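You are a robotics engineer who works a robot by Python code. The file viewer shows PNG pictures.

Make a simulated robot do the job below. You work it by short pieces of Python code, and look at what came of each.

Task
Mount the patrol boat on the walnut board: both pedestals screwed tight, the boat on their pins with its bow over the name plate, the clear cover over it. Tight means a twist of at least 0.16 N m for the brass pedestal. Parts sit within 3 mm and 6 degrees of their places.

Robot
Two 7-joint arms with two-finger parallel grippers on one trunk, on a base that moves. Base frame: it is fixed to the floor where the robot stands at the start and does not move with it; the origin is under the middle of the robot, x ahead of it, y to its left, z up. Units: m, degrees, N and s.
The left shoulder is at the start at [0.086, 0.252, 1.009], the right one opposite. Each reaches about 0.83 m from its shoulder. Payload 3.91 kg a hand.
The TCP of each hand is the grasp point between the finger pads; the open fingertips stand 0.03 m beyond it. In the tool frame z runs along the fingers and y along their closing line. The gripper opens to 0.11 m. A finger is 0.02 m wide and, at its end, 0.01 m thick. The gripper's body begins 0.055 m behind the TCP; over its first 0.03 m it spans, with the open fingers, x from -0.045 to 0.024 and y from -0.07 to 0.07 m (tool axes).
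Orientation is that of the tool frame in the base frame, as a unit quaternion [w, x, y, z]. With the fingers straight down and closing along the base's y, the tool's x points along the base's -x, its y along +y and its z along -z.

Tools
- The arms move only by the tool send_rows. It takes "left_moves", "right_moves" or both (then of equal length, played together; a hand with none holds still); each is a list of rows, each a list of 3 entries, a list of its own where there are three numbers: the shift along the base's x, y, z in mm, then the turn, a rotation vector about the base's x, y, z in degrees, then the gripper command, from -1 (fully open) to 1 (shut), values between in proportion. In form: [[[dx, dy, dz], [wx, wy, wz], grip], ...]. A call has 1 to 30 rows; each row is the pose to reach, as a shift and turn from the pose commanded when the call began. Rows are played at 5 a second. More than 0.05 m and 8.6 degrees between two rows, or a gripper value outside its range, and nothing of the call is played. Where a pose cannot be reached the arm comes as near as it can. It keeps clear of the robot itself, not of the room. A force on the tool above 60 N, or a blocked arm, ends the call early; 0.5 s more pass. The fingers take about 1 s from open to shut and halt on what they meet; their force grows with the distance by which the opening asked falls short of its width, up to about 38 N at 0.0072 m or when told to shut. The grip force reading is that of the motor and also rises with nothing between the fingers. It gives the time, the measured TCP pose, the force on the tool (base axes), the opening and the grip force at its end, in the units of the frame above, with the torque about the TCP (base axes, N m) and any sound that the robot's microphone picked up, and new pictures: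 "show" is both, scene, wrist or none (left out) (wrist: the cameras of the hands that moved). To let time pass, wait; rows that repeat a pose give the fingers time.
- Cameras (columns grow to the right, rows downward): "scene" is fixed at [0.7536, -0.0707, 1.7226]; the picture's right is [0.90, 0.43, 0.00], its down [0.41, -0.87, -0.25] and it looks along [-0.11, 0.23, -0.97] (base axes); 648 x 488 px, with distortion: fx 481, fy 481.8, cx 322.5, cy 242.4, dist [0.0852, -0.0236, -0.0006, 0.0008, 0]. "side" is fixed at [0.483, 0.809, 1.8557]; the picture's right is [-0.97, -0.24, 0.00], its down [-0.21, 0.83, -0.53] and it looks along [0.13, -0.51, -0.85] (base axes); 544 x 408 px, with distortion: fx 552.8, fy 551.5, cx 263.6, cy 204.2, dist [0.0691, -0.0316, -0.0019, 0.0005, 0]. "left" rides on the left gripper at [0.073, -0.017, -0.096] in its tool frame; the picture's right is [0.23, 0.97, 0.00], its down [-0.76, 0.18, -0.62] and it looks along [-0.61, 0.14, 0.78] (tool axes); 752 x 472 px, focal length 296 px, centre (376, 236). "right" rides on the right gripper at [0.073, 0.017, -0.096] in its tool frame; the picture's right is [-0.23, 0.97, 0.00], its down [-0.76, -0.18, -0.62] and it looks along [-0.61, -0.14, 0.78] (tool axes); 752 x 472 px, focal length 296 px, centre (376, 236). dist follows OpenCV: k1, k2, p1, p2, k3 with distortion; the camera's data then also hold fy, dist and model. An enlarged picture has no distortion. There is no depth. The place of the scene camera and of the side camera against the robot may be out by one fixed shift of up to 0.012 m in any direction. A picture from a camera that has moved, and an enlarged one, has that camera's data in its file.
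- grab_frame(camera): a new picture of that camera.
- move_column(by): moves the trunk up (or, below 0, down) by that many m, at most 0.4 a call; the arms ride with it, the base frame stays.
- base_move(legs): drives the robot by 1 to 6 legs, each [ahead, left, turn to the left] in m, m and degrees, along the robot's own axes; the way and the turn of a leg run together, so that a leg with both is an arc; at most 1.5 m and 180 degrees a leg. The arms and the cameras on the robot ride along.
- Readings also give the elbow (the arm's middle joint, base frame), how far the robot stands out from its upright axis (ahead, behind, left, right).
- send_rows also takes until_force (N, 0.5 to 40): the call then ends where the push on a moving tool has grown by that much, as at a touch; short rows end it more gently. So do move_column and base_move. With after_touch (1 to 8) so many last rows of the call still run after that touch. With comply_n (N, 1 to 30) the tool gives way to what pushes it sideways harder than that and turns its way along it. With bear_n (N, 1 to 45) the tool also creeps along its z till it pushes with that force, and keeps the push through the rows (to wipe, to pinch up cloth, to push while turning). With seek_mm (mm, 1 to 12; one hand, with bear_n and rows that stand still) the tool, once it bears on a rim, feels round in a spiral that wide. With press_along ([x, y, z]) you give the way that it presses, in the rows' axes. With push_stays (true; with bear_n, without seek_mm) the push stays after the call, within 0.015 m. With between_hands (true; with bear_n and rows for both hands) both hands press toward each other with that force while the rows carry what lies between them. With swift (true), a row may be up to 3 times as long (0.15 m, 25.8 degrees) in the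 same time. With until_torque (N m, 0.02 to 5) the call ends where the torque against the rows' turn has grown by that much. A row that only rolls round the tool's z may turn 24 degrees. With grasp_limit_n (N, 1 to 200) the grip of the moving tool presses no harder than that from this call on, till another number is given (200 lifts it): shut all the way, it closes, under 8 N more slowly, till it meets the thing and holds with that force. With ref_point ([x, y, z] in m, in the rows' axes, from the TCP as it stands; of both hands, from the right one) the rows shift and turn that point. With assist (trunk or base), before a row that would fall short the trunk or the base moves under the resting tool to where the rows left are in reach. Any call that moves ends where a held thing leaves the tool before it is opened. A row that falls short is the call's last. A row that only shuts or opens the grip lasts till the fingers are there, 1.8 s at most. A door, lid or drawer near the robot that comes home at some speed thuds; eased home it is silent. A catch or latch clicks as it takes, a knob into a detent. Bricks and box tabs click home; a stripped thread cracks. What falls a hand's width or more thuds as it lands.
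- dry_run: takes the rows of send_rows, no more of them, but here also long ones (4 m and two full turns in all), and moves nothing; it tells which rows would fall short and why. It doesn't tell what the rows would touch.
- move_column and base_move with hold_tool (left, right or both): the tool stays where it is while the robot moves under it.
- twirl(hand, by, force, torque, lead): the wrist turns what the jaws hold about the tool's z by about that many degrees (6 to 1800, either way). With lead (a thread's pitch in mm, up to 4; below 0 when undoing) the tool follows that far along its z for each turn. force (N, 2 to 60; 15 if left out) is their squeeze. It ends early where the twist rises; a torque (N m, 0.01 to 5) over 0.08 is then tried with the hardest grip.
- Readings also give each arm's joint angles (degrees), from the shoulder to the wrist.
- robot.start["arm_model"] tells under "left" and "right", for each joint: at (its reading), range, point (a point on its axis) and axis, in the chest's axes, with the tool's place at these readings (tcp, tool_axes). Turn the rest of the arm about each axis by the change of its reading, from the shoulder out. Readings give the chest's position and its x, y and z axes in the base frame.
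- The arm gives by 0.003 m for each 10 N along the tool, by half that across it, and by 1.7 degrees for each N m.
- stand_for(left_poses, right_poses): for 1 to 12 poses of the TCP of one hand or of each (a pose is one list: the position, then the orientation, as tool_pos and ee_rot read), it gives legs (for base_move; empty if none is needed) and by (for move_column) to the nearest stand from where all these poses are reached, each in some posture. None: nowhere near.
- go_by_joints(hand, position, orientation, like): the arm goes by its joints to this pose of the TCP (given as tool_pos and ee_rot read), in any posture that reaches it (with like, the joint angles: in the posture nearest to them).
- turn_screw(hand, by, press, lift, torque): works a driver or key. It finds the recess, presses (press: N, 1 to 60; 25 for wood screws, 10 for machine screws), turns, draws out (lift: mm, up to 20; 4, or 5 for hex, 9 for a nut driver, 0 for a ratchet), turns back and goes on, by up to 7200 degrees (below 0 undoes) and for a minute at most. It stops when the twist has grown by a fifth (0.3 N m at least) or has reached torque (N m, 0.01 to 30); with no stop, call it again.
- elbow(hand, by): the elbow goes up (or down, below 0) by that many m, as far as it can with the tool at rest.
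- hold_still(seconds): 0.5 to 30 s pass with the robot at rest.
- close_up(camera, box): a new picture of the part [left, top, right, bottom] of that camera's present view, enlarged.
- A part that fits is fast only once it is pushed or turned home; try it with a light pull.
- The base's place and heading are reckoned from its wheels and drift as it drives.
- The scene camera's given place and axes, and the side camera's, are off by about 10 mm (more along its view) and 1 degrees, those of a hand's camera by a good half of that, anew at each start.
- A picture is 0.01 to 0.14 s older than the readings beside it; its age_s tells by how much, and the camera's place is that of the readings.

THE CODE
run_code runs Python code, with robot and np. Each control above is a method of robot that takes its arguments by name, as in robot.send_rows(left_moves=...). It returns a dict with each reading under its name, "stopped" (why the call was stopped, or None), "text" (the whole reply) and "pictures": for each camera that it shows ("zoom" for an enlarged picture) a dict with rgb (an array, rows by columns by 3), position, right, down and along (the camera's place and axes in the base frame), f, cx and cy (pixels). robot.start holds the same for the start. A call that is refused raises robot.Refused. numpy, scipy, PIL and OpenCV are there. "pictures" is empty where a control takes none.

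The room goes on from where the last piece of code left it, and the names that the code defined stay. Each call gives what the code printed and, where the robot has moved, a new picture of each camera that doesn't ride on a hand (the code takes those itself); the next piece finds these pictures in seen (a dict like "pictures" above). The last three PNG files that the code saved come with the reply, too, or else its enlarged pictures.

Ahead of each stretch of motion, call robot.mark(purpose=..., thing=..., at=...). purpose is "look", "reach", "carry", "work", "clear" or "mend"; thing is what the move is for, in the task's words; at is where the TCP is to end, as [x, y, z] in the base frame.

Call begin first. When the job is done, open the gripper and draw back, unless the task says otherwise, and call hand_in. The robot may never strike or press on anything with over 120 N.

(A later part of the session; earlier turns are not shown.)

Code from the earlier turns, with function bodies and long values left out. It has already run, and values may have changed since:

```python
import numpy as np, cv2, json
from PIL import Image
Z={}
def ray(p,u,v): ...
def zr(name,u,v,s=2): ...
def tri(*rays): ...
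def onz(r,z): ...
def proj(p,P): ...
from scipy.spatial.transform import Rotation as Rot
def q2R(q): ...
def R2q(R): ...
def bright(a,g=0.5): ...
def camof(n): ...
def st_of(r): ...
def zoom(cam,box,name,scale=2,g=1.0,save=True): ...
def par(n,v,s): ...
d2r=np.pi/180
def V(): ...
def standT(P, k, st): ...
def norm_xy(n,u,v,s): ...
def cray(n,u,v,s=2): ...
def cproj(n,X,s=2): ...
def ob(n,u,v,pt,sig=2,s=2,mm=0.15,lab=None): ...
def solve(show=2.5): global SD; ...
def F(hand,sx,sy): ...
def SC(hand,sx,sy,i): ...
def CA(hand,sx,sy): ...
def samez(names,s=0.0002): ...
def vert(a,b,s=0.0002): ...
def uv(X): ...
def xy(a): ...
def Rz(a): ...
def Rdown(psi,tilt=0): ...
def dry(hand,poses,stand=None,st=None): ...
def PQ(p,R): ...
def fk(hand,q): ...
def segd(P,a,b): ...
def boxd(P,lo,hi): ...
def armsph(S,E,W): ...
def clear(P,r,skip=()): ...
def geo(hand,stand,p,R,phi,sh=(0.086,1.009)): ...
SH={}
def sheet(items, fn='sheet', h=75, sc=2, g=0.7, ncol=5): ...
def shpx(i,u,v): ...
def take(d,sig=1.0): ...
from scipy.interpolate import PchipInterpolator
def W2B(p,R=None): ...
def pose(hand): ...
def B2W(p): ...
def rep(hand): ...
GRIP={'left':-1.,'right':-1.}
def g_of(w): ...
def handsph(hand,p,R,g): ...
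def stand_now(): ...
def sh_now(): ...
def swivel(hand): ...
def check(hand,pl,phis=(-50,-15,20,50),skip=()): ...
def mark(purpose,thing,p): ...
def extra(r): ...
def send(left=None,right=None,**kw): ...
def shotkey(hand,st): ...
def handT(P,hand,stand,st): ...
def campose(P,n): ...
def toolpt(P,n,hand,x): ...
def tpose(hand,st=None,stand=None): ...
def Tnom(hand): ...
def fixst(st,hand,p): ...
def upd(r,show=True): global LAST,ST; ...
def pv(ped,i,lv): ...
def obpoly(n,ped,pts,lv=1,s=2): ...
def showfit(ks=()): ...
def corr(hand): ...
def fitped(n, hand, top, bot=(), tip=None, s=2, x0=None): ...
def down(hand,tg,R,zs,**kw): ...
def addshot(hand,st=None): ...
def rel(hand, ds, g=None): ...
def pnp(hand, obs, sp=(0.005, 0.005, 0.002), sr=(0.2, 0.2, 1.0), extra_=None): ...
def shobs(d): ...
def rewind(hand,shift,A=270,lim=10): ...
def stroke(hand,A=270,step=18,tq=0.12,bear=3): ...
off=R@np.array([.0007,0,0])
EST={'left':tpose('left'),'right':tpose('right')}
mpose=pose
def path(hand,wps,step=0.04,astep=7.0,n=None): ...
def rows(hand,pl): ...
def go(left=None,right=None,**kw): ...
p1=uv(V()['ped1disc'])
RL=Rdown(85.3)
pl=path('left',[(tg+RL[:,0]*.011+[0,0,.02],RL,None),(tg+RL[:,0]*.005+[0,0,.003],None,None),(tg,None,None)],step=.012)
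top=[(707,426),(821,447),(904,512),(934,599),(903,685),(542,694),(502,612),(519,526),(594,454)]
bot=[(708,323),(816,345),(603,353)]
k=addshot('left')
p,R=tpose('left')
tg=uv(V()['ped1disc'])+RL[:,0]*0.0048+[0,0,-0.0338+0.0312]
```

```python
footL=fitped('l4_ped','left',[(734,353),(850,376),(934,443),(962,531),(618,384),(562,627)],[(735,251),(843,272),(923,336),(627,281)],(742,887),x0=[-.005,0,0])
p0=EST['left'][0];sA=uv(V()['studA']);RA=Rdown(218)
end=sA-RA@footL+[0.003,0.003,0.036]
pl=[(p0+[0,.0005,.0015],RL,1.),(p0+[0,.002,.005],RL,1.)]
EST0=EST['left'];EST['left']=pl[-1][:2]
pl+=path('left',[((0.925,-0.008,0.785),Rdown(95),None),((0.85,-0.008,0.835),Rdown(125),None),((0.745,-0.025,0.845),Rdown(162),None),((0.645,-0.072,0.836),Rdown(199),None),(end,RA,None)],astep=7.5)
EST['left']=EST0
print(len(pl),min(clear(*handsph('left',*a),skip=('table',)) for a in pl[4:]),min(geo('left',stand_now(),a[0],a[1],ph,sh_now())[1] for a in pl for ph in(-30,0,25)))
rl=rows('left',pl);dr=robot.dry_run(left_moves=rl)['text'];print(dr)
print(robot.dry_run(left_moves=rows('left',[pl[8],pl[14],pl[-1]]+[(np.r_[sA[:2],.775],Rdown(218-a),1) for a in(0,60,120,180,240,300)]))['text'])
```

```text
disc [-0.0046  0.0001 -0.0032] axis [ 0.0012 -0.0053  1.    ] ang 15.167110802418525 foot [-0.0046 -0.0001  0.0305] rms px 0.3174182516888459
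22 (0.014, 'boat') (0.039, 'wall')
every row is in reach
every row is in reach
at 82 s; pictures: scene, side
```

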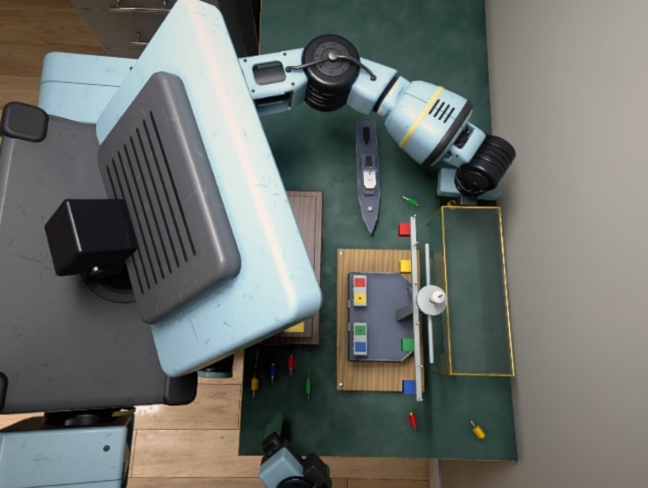

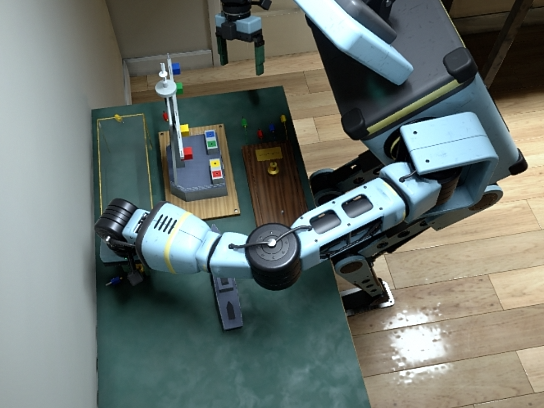

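```python
pl=[(p+[0,0,0.01*np.exp(-((p[0]-.77)/.09)**2)],R,g) for p,R,g in pl]
mark('carry','second brass pedestal',(sA[0],sA[1],0.775))
r=go(left=pl);print(swivel('left'),EST['left'][0])
zoom('left',None,'l5',g=0.7);zoom('left',[280,145,470,275],'l5_ped',g=0.6)
if not r['stopped']: sheet([('left',k) for k in('studA','sc1','k_r','gun','dome')]+[('left',('pedBtip',V()['studB']+[0,0,.0317])),('right',('pedBtip',V()['studB']+[0,0,.0317]))]+[('right',k) for k in('studA','sc3','k_b','k_r','pl1')],h=110,ncol=4)
```

```text
>> left joints allow a turn about the tool's z of: [310.0, -30.0]
left tcp [ 0.59   -0.1105  0.8166] psi 217.99 z [-0.0046 -0.0051 -1.    ] F [-0.152   0.3961 -1.4   ] T [ 0.0081  0.0183 -0.02  ] open 0.0266 17.2 
   q [125.3, 39.1, -91.0, 140.5, 89.5, -89.0, 138.7] elbow [0.6201 0.1986 1.0125] chest [ 0.3304 -0.2434  1.0226] t 86.7
(np.float64(0.8216034512405522), (0.131, 'boxes')) [ 0.5914 -0.1072  0.8173]
out left pedBtip
at 87 s; pictures: scene, side, l5.png, l5_ped.png, sheet.png
```

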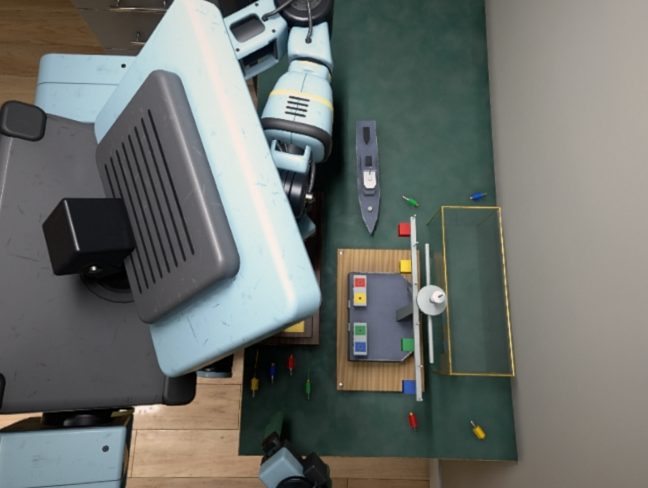

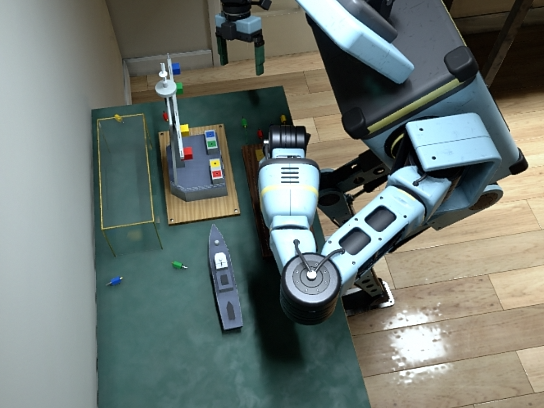

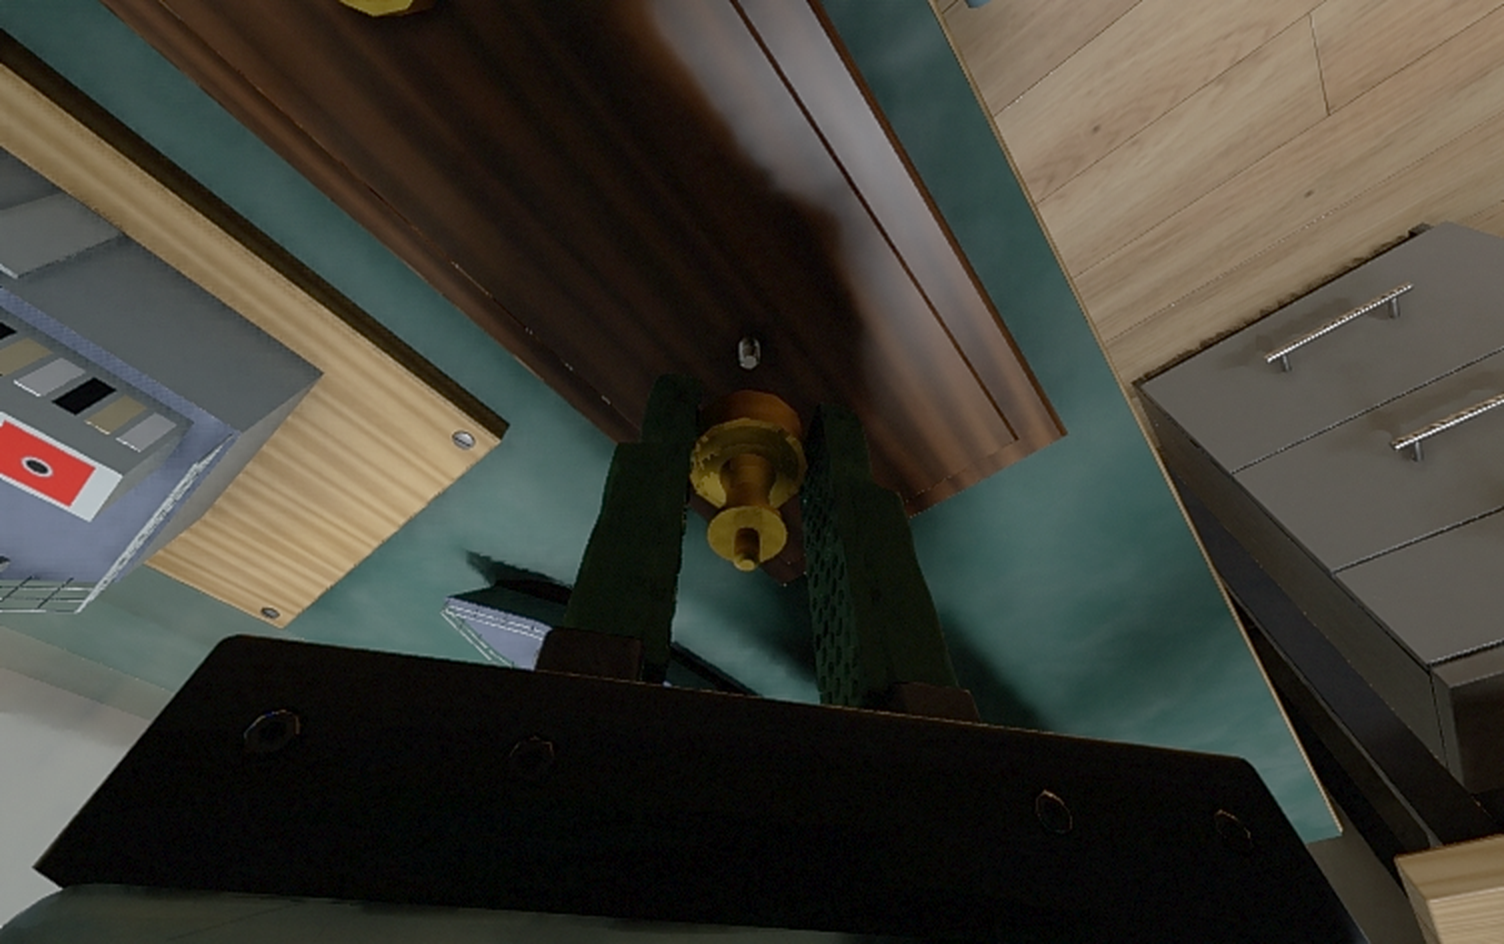

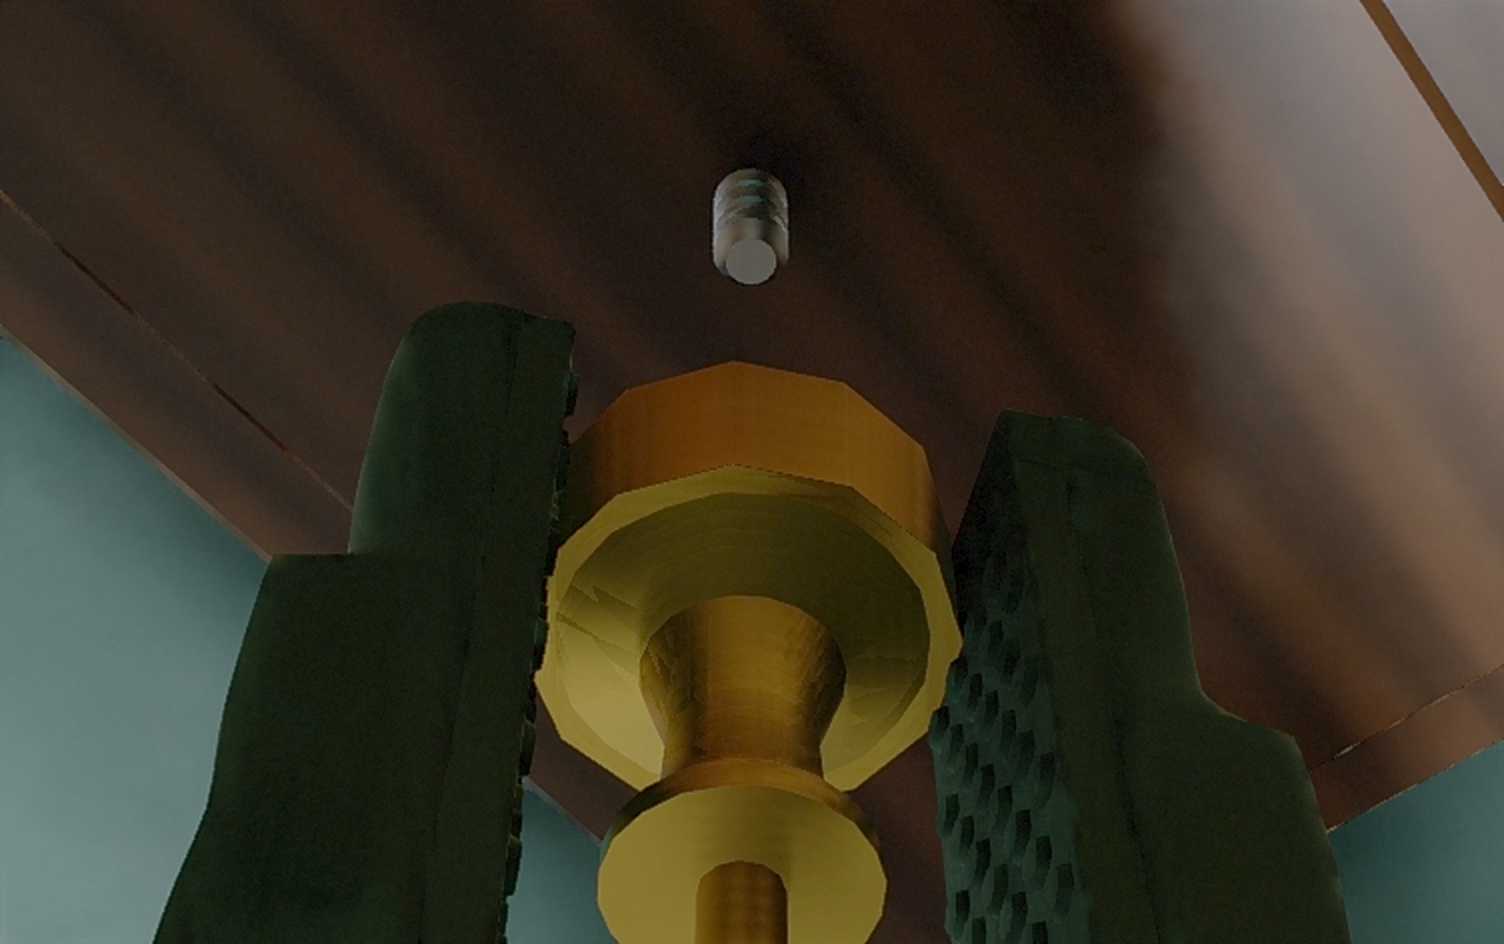

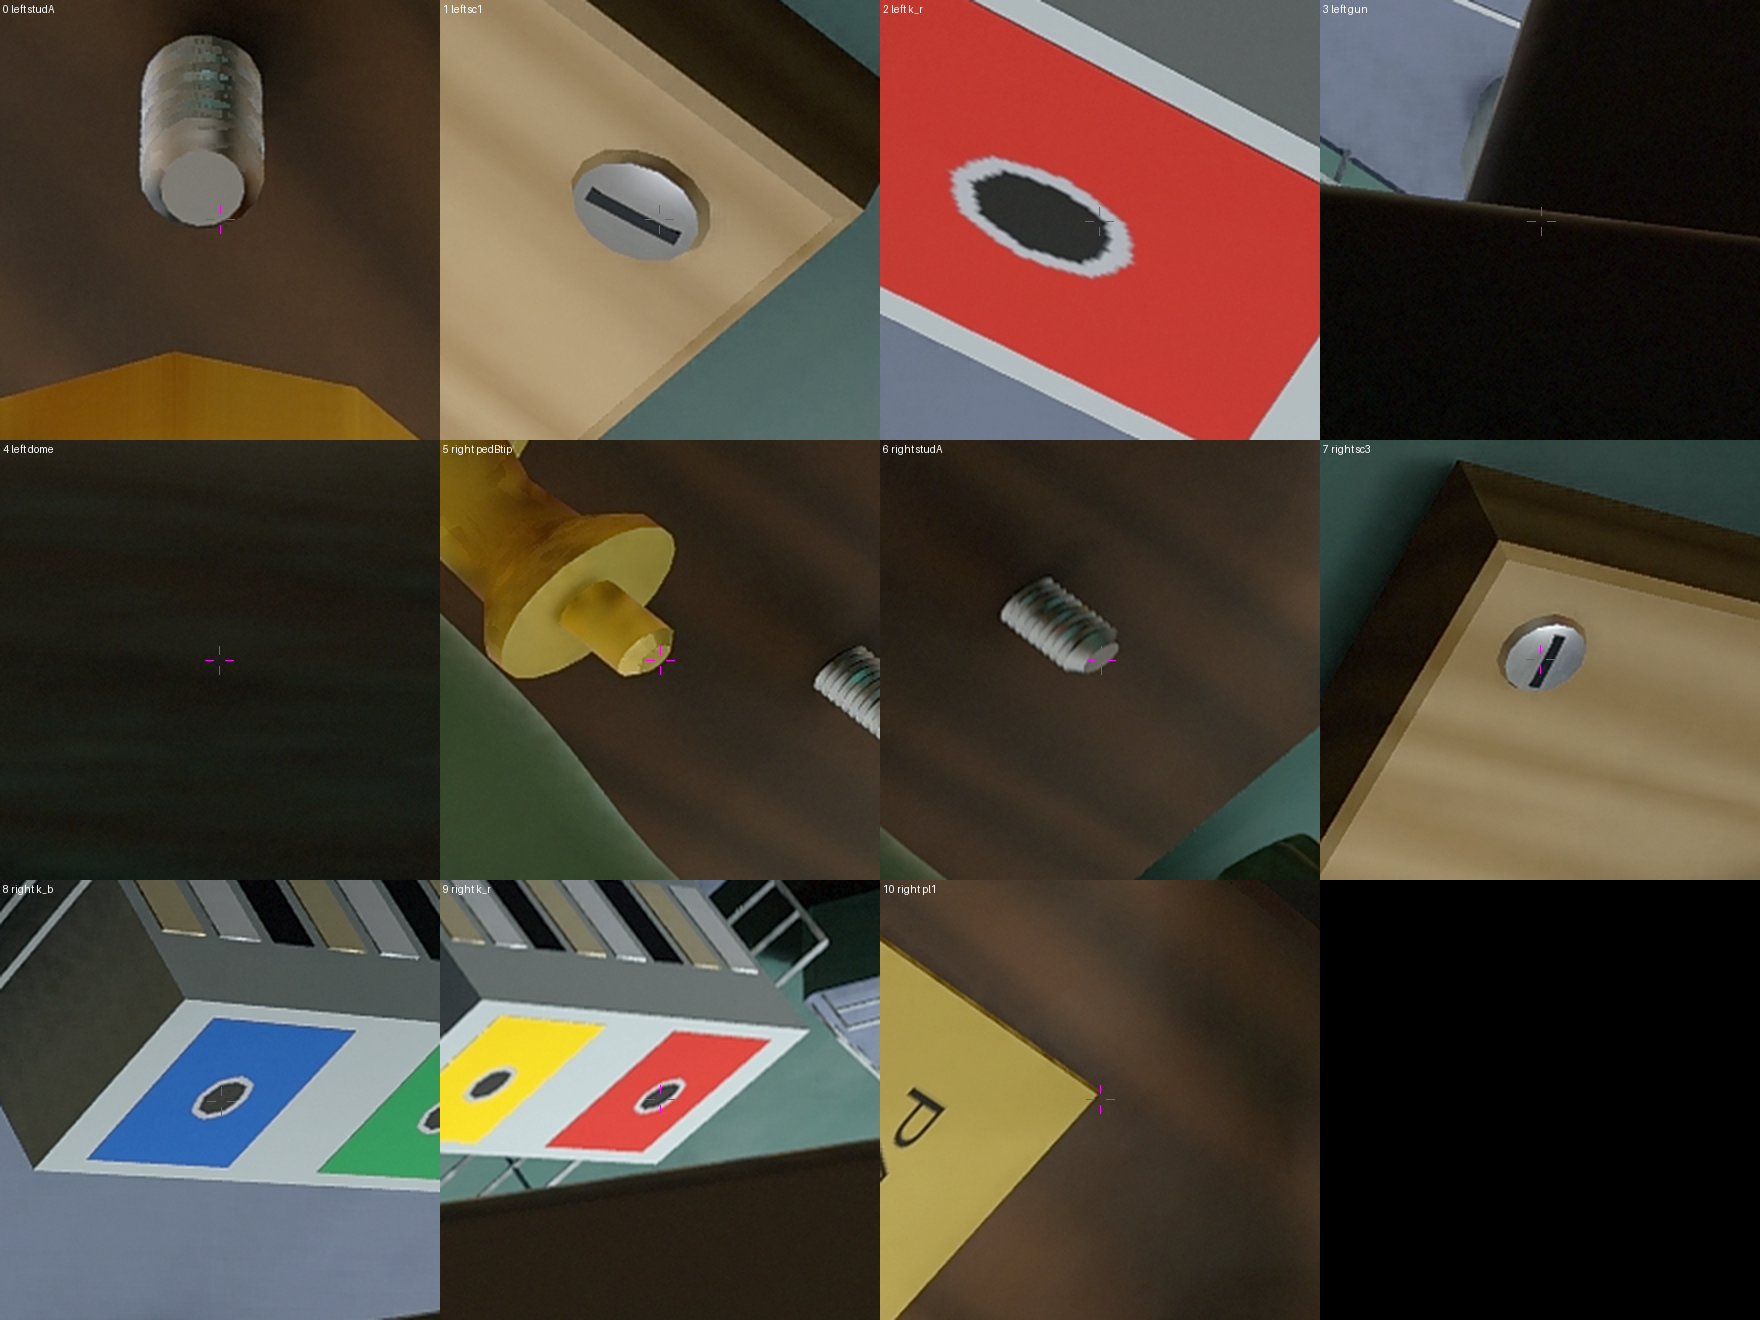

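```python
kL=addshot('left');kR=addshot('right')
take({1:(636,213),2:(1042,217),7:(1545,658),8:(223,1097),9:(659,1096)})
ob('l5',269,613,'sc2')
ob(*shpx(0,202,188),'studA2',sig=1,s=1,mm=.05);ob(*shpx(6,1101,656),'studA2',sig=1,s=1,mm=.05);samez(['studA','studA2'],5e-5)
solve(2);print(V()[kL],SD[kL],V()[kR]);print(uv(V()['studA']),uv(V()['studA2']),V()['stand1'])
footL=fitped('l5_ped','left',[(734,464),(850,486),(934,553),(962,641),(618,494),(562,738)],[(735,361),(843,382),(923,446),(627,391)],x0=[-.005,0,0])
p,R=tpose('left');print(p,R[:,2],'foot->stud',uv(V()['studA2'])-(p+R@footL))
```

```text
rms 0.37366391272183574 cost 55.2302697886395
[-0.0003  0.0009 -0.0006  0.0012  0.0014  0.0005] [0.0005 0.0005 0.0005 0.0025 0.0025 0.0024] [ 0.0002 -0.0006  0.0004  0.0005 -0.0009  0.0006]
[ 0.592  -0.1074  0.7509] [ 0.5914 -0.1084  0.7509] [-0.0054  0.0007  0.0015]
disc [-0.0046  0.0001 -0.0034] axis [ 0.001  -0.0051  1.    ] ang 15.108566665444766 foot [-0.0046 -0.0001  0.0303] rms px 0.3432906772700562
[ 0.5901 -0.1094  0.816 ] [-0.0054 -0.0035 -1.    ] foot->stud [-0.0021 -0.0018 -0.0348]
at 87 s; pictures: none, as the robot has not moved
```

```python
EST['left']=(p,R);sA=uv(V()['studA2']);tg=sA-RA@footL
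go(left=path('left',[(tg+[0,0,.016],RA,None),(tg+[0,0,.003],None,None)],step=.014))
r=down('left',tg,RA,np.arange(.0015,-.0101,-.0015),until_force=3)
print(tg)
zoom('left',[280,160,470,290],'l6_ped',g=0.6)
sheet([('left',k) for k in('sc1','k_r','sc2')]+[('right',('pedAtip',V()['studA2']+[0,0,.0357]))],h=110,ncol=4)
```

```text
>> left joints allow a turn about the tool's z of: [310.0, -30.0]
left tcp [ 0.5876 -0.1106  0.7845] psi 218.07 z [ 0.0054 -0.0051 -1.    ] F [-0.1727 -0.142  -1.9   ] T [ 0.0051 -0.0132  0.    ] open 0.0266 17.4 
   q [121.3, 38.7, -94.5, 140.7, 82.4, -87.7, 139.5] elbow [0.619  0.1971 0.9891] chest [ 0.3303 -0.2433  1.0226] t 88.0
>> left joints allow a turn about the tool's z of: [310.0, -30.0]
>> stopped in row 5 (left hand): the force on the tool changed by as much as was asked; the commanded pose now lies on the row's line, as far along as the tool got
STOPPED stopped in row 5 (left hand): the force on the tool changed by as much as was asked; the commanded pose now lies on the row's line, as far along as the tool got
left tcp [ 0.5873 -0.109   0.7795] psi 217.92 z [ 0.0059 -0.0046 -1.    ] F [-0.3147  0.0307 -1.5   ] T [ 0.0183 -0.0081 -0.01  ] open 0.0266 17.2 
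   q [120.6, 38.7, -95.0, 140.5, 81.4, -87.6, 139.5] elbow [0.6185 0.1981 0.9854] chest [ 0.3303 -0.2433  1.0226] t 89.5
[ 0.5878 -0.1112  0.7812]
out left k_r
at 89 s; pictures: scene, side, l6_ped.png, sheet.png
```

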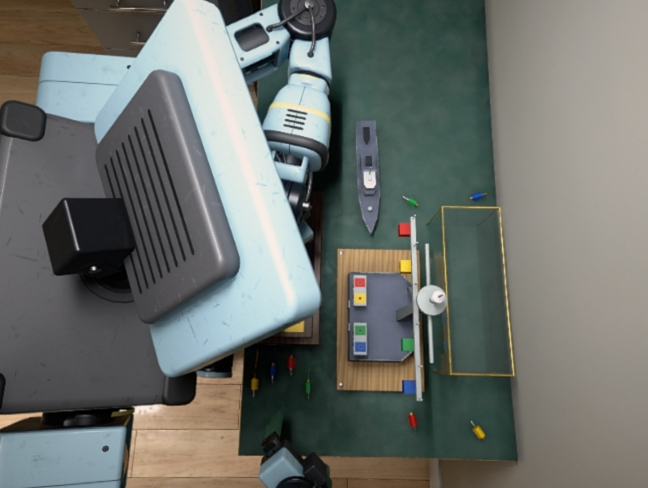

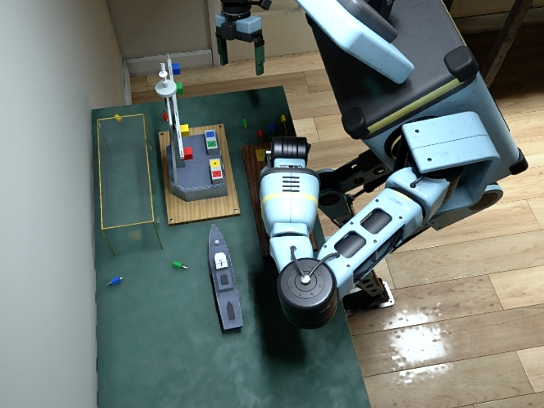

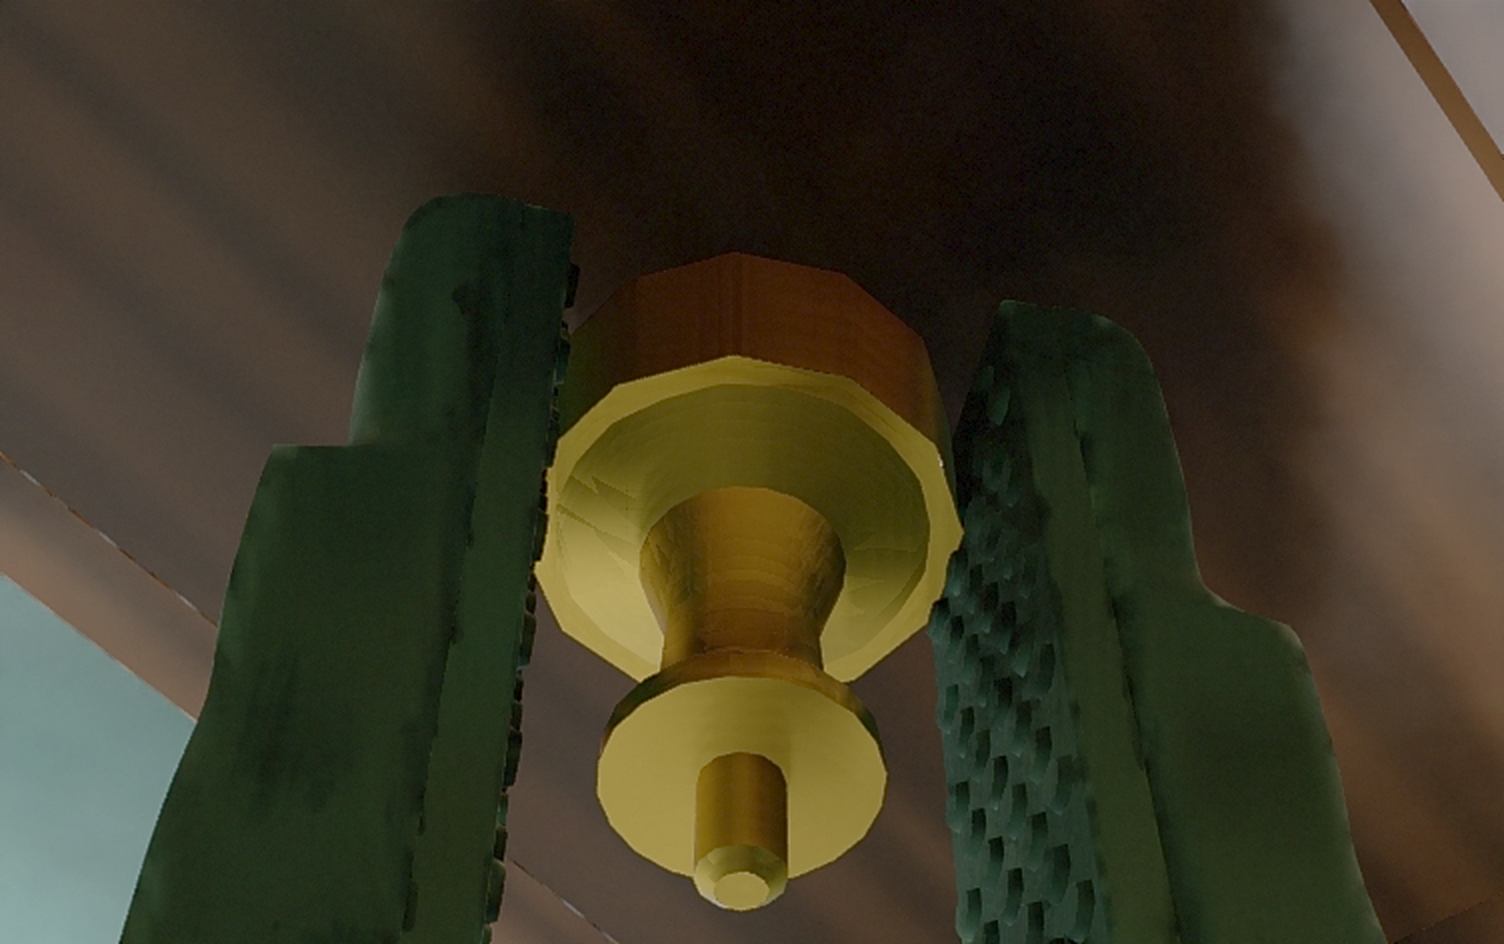

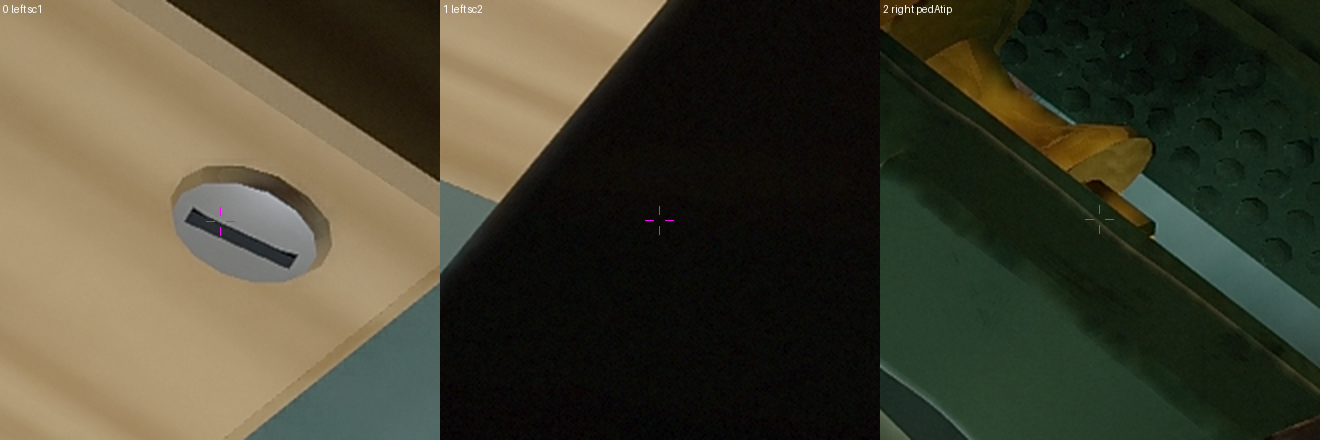

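```python
o_sc1=shobs({0:(244,233)})
zpl=V()['pl1'][2]-0.0006
Xi=onz(cray('l5',1014,441),zpl);Xb=onz(cray('l5',1067,434),zpl-.007);print(uv(Xi),uv(Xb))
a=Image.fromarray(bright(Z['l5']['rgb'],.6)).crop((470,180,560,260)).resize((720,640),Image.BICUBIC);a.save('l5crop.png')
zoom('left',None,'l6',g=0.6)
sheet([('left',('i1',Xi)),('left',('b1',Xb))],h=150,ncol=4)
```

```text
[ 0.544  -0.0242  0.7405] [ 0.5284 -0.009   0.7335]
at 89 s; pictures: l5crop.png, l6.png, sheet.png
```

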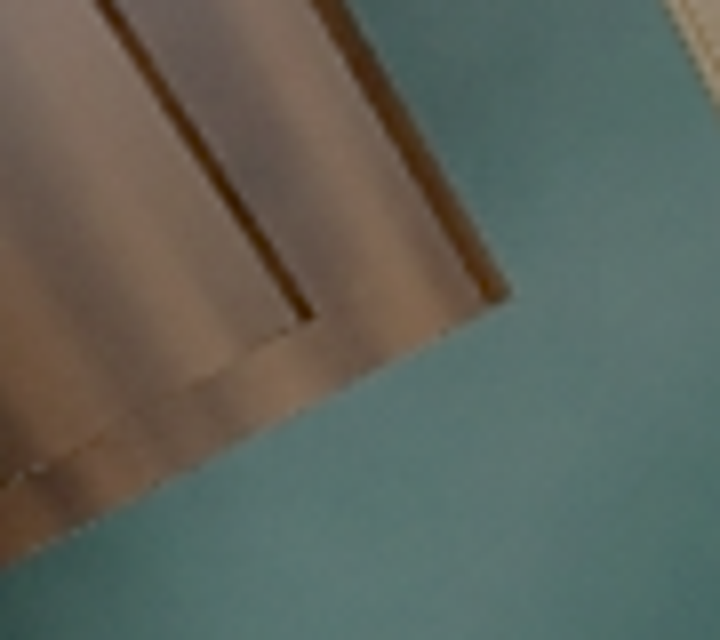

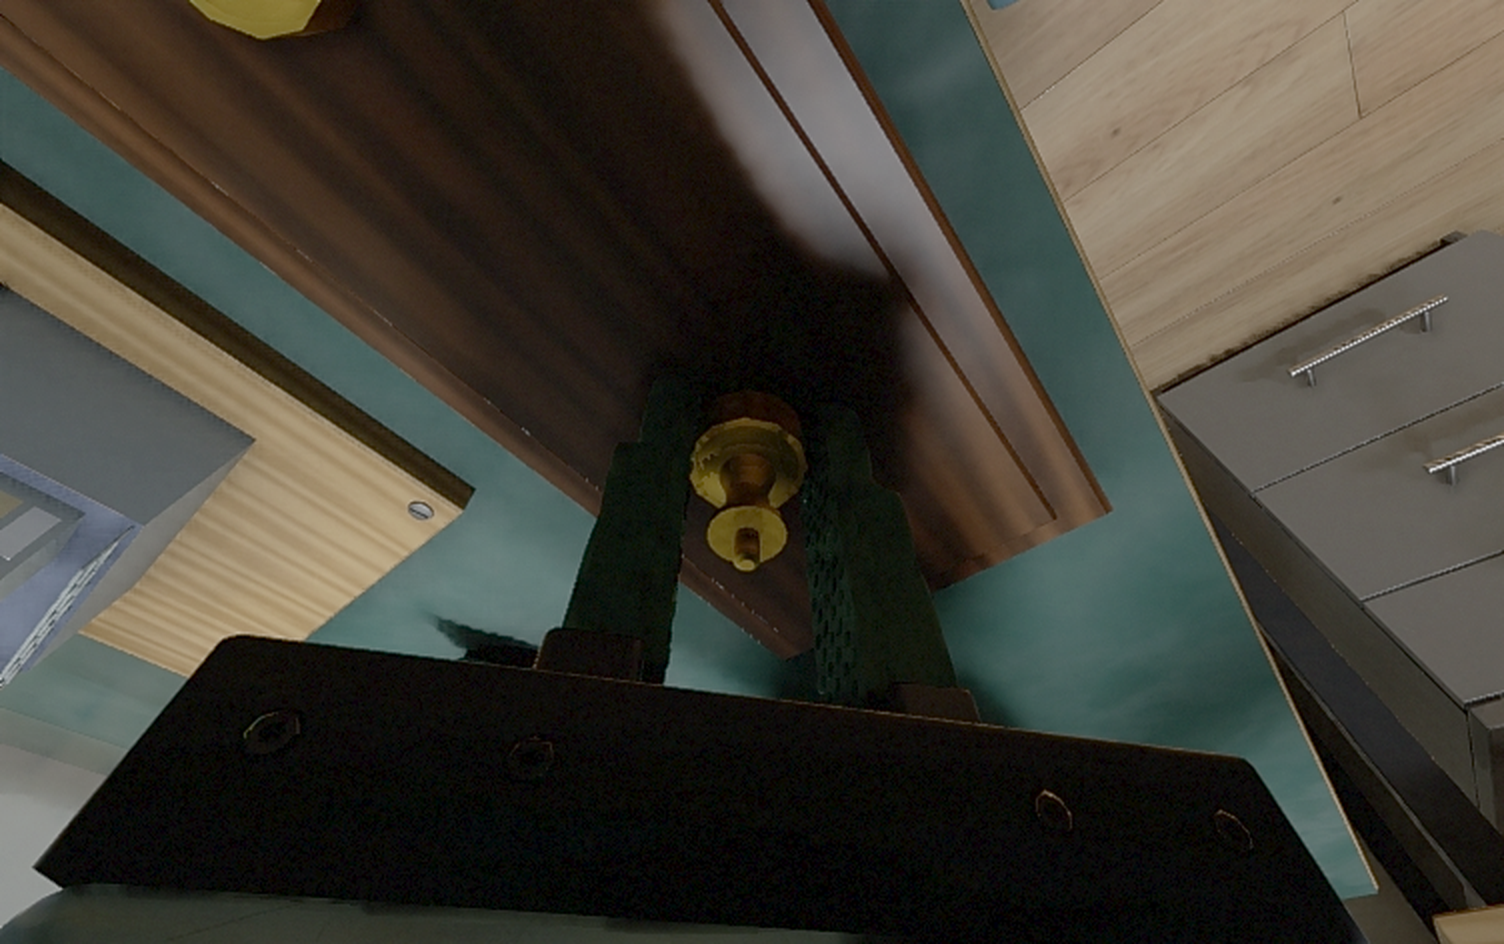

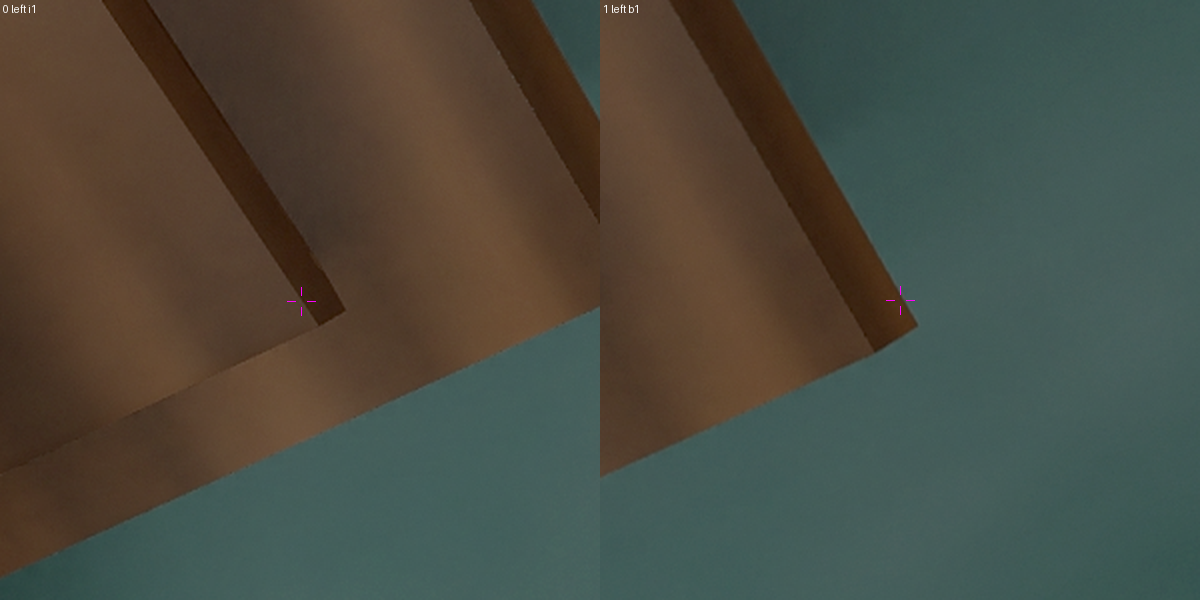

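```python
Xi=onz(cray('l5',507.06,219.94,1),zpl);Xb=onz(cray('l5',530.8,217.7,1),zpl-.006)
Xc=onz(cray('l5',323,373),V()['sc1'][2]-.001);Xd=onz(cray('l5',1329,115),0.);Xe=onz(cray('l5',783,584),zpl-.006)
p,R=pnp('left',o_sc1+[(*shpx(0,319,325),1,Xi),(*shpx(1,874,353),1,Xb),('l6',256,439,2,Xc),('l6',1362,116,2,Xd),('l6',783,662,2,Xe)],sp=(.0015,.0015,.0015),sr=(.2,.2,.2))
print(p,R[:,2],'foot->stud',uv(V()['studA2'])-(p+R@footL))
```

```text
pnp shift [-0.0001 -0.0017 -0.0003] turn [-0.023  -0.1344  0.2469] sd [0.0002 0.0002 0.0001] res [ 0.1  0.3 -1.   1.7  1.  -2.  -0.7  0.   0.5  1.3  0.4 -0.9]
[ 0.5873 -0.1108  0.7793] [ 0.0083 -0.005  -1.    ] foot->stud [ 0.0003 -0.0003  0.0019]
at 89 s; pictures: none, as the robot has not moved
```

```python
r=send(left=rel('left',[(.0003,-.0003,z) for z in np.arange(-.0005,-.0071,-.001)]),until_force=4)
sheet([('left','sc1'),('left',('i1',Xi)),('left',('b1',Xb))],h=130,ncol=4)
```

```text
>> left joints allow a turn about the tool's z of: [310.0, -30.0]
>> stopped in row 7 (left hand): the force on the tool changed by as much as was asked; the commanded pose now lies on the row's line, as far along as the tool got
STOPPED stopped in row 7 (left hand): the force on the tool changed by as much as was asked; the commanded pose now lies on the row's line, as far along as the tool got
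left tcp [ 0.5879 -0.1091  0.7745] psi 218.13 z [ 0.0032 -0.0017 -1.    ] F [-0.3354 -0.5075 -0.1   ] T [ 0.0315  0.0954 -0.01  ] open 0.0266 17.0 
   q [120.0, 38.6, -95.4, 140.2, 80.5, -87.4, 139.3] elbow [0.6213 0.1962 0.9831] chest [ 0.3302 -0.2433  1.0227] t 91.6
at 92 s; pictures: scene, side, sheet.png
```

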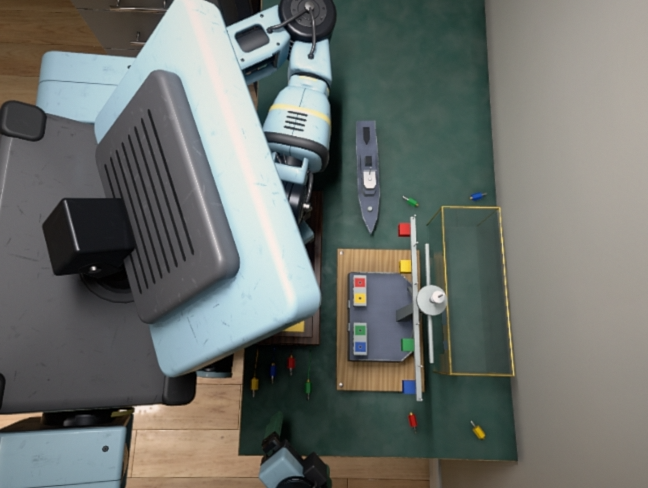

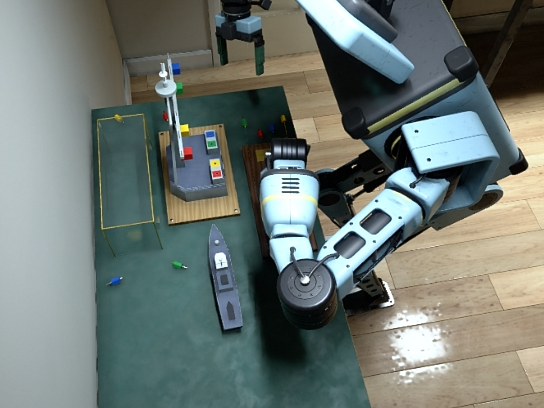

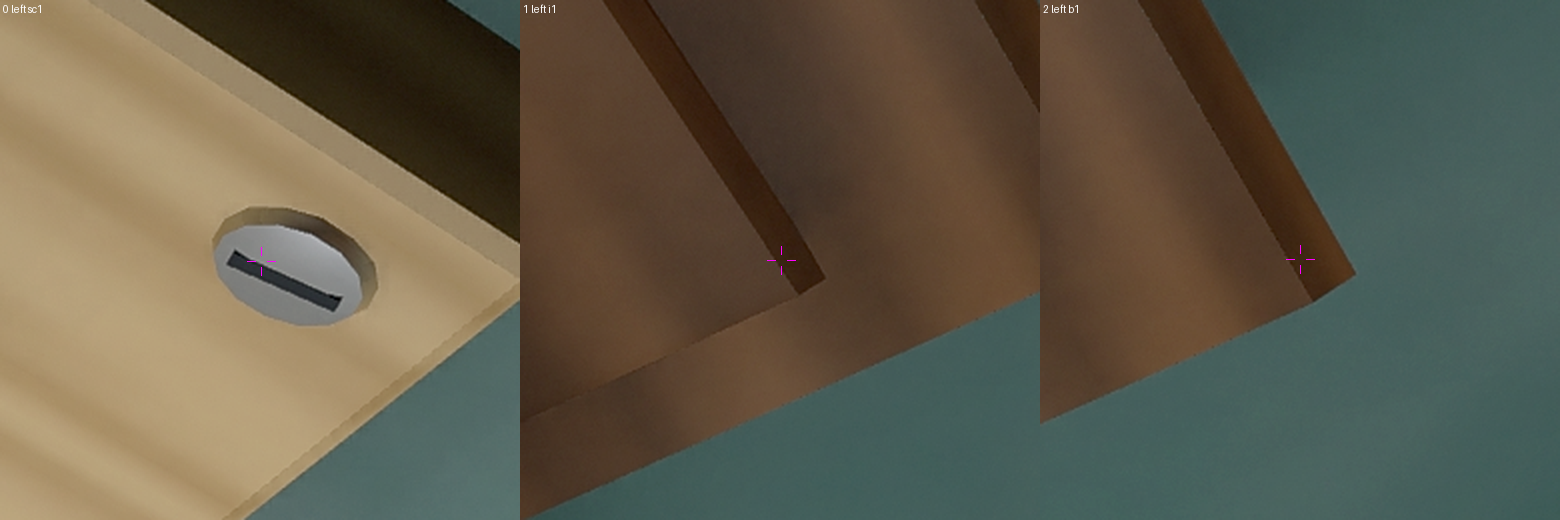

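```python
p,R=pnp('left',shobs({0:(288,276),1:(799,294),2:(1312,302)}),sp=(.0015,.0015,.0015),sr=(.2,.2,.2))
print(p,R[:,2],'foot->stud',uv(V()['studA2'])-(p+R@footL))
mark('work','second brass pedestal',(sA[0],sA[1],0.772))
off=R@np.array([footL[0],footL[1],0])
angs=[6]+list(np.linspace(18,282,17))+[294,300]
try:
    r=send(left=rel('left',[(0,0,0,-a) for a in angs],1),bear_n=4,until_torque=0.15,ref_point=[float(a) for a in xy(off)]);A1=300
except robot.Refused as e:
    print(e)
    r=send(left=rel('left',[(0,0,0,-a) for a in np.linspace(8,240,30)],1),bear_n=4,until_torque=0.15,ref_point=[float(a) for a in xy(off)]);A1=240
zoom('left',[280,160,470,290],'l7_ped',g=0.6);zoom('left',None,'l7',g=0.6)
```

```text
Traceback (most recent call last):
  File "code62", line 2, in <module>
    p,R=pnp('left',shobs({0:(288,276),1:(799,294),2:(1312,302)}),sp=(.0015,.0015,.0015),sr=(.2,.2,.2))
                   ~~~~~^^^^^^^^^^^^^^^^^^^^^^^^^^^^^^^^^^^^^^^^
  File "code39", line 13, in shobs
    def shobs(d): return [(*shpx(i,*a),1,V()[SH[i][1]]) for i,a in d.items()]
                                         ~~~^^^^^^^^^^
KeyError: 'i1'
at 92 s; pictures: none, as the robot has not moved
```

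```python
XP={'i1':Xi,'b1':Xb}
def shobs(d): return [(*shpx(i,*a),1,XP[SH[i][1]] if SH[i][1] in XP else V()[SH[i][1]]) for i,a in d.items()]
p,R=pnp('left',shobs({0:(288,276),1:(799,294),2:(1312,302)}),sp=(.0015,.0015,.0015),sr=(.2,.2,.2))
print(p,R[:,2],'foot->stud',uv(V()['studA2'])-(p+R@footL))
mark('work','second brass pedestal',(sA[0],sA[1],0.772))
off=R@np.array([footL[0],footL[1],0])
angs=[6]+list(np.linspace(18,282,17))+[294,300]
try:
    r=send(left=rel('left',[(0,0,0,-a) for a in angs],1),bear_n=4,until_torque=0.15,ref_point=[float(a) for a in xy(off)]);A1=300
except robot.Refused as e:
    print(e)
    r=send(left=rel('left',[(0,0,0,-a) for a in np.linspace(8,240,30)],1),bear_n=4,until_torque=0.15,ref_point=[float(a) for a in xy(off)]);A1=240
zoom('left',[280,160,470,290],'l7_ped',g=0.6);zoom('left',None,'l7',g=0.6)
```

```text
pnp shift [ 0.0001 -0.0018 -0.0003] turn [-0.1504 -0.0581  0.2913] sd [0.0003 0.0002 0.0002] res [ 0.   0.1 -0.9  1.5  0.8 -1.7]
[ 0.588  -0.111   0.7741] [ 0.0042 -0.0043 -1.    ] foot->stud [-0.0004 -0.0001  0.007 ]
>> left joints allow a turn about the tool's z of: [10.0, -340.0]
left tcp [ 0.5918 -0.1114  0.7739] psi 277.55 z [ 0.003  0.001 -1.   ] F [-2.4679 -0.8716  2.6   ] T [0.0041 0.0091 0.03  ] open 0.0266 17.2 
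   q [125.4, 37.5, -100.9, 139.1, 81.8, -83.0, -161.0] elbow [0.6229 0.1908 1.0057] chest [ 0.3298 -0.2434  1.0227] t 96.2
at 96 s; pictures: scene, side, l7_ped.png, l7.png
```

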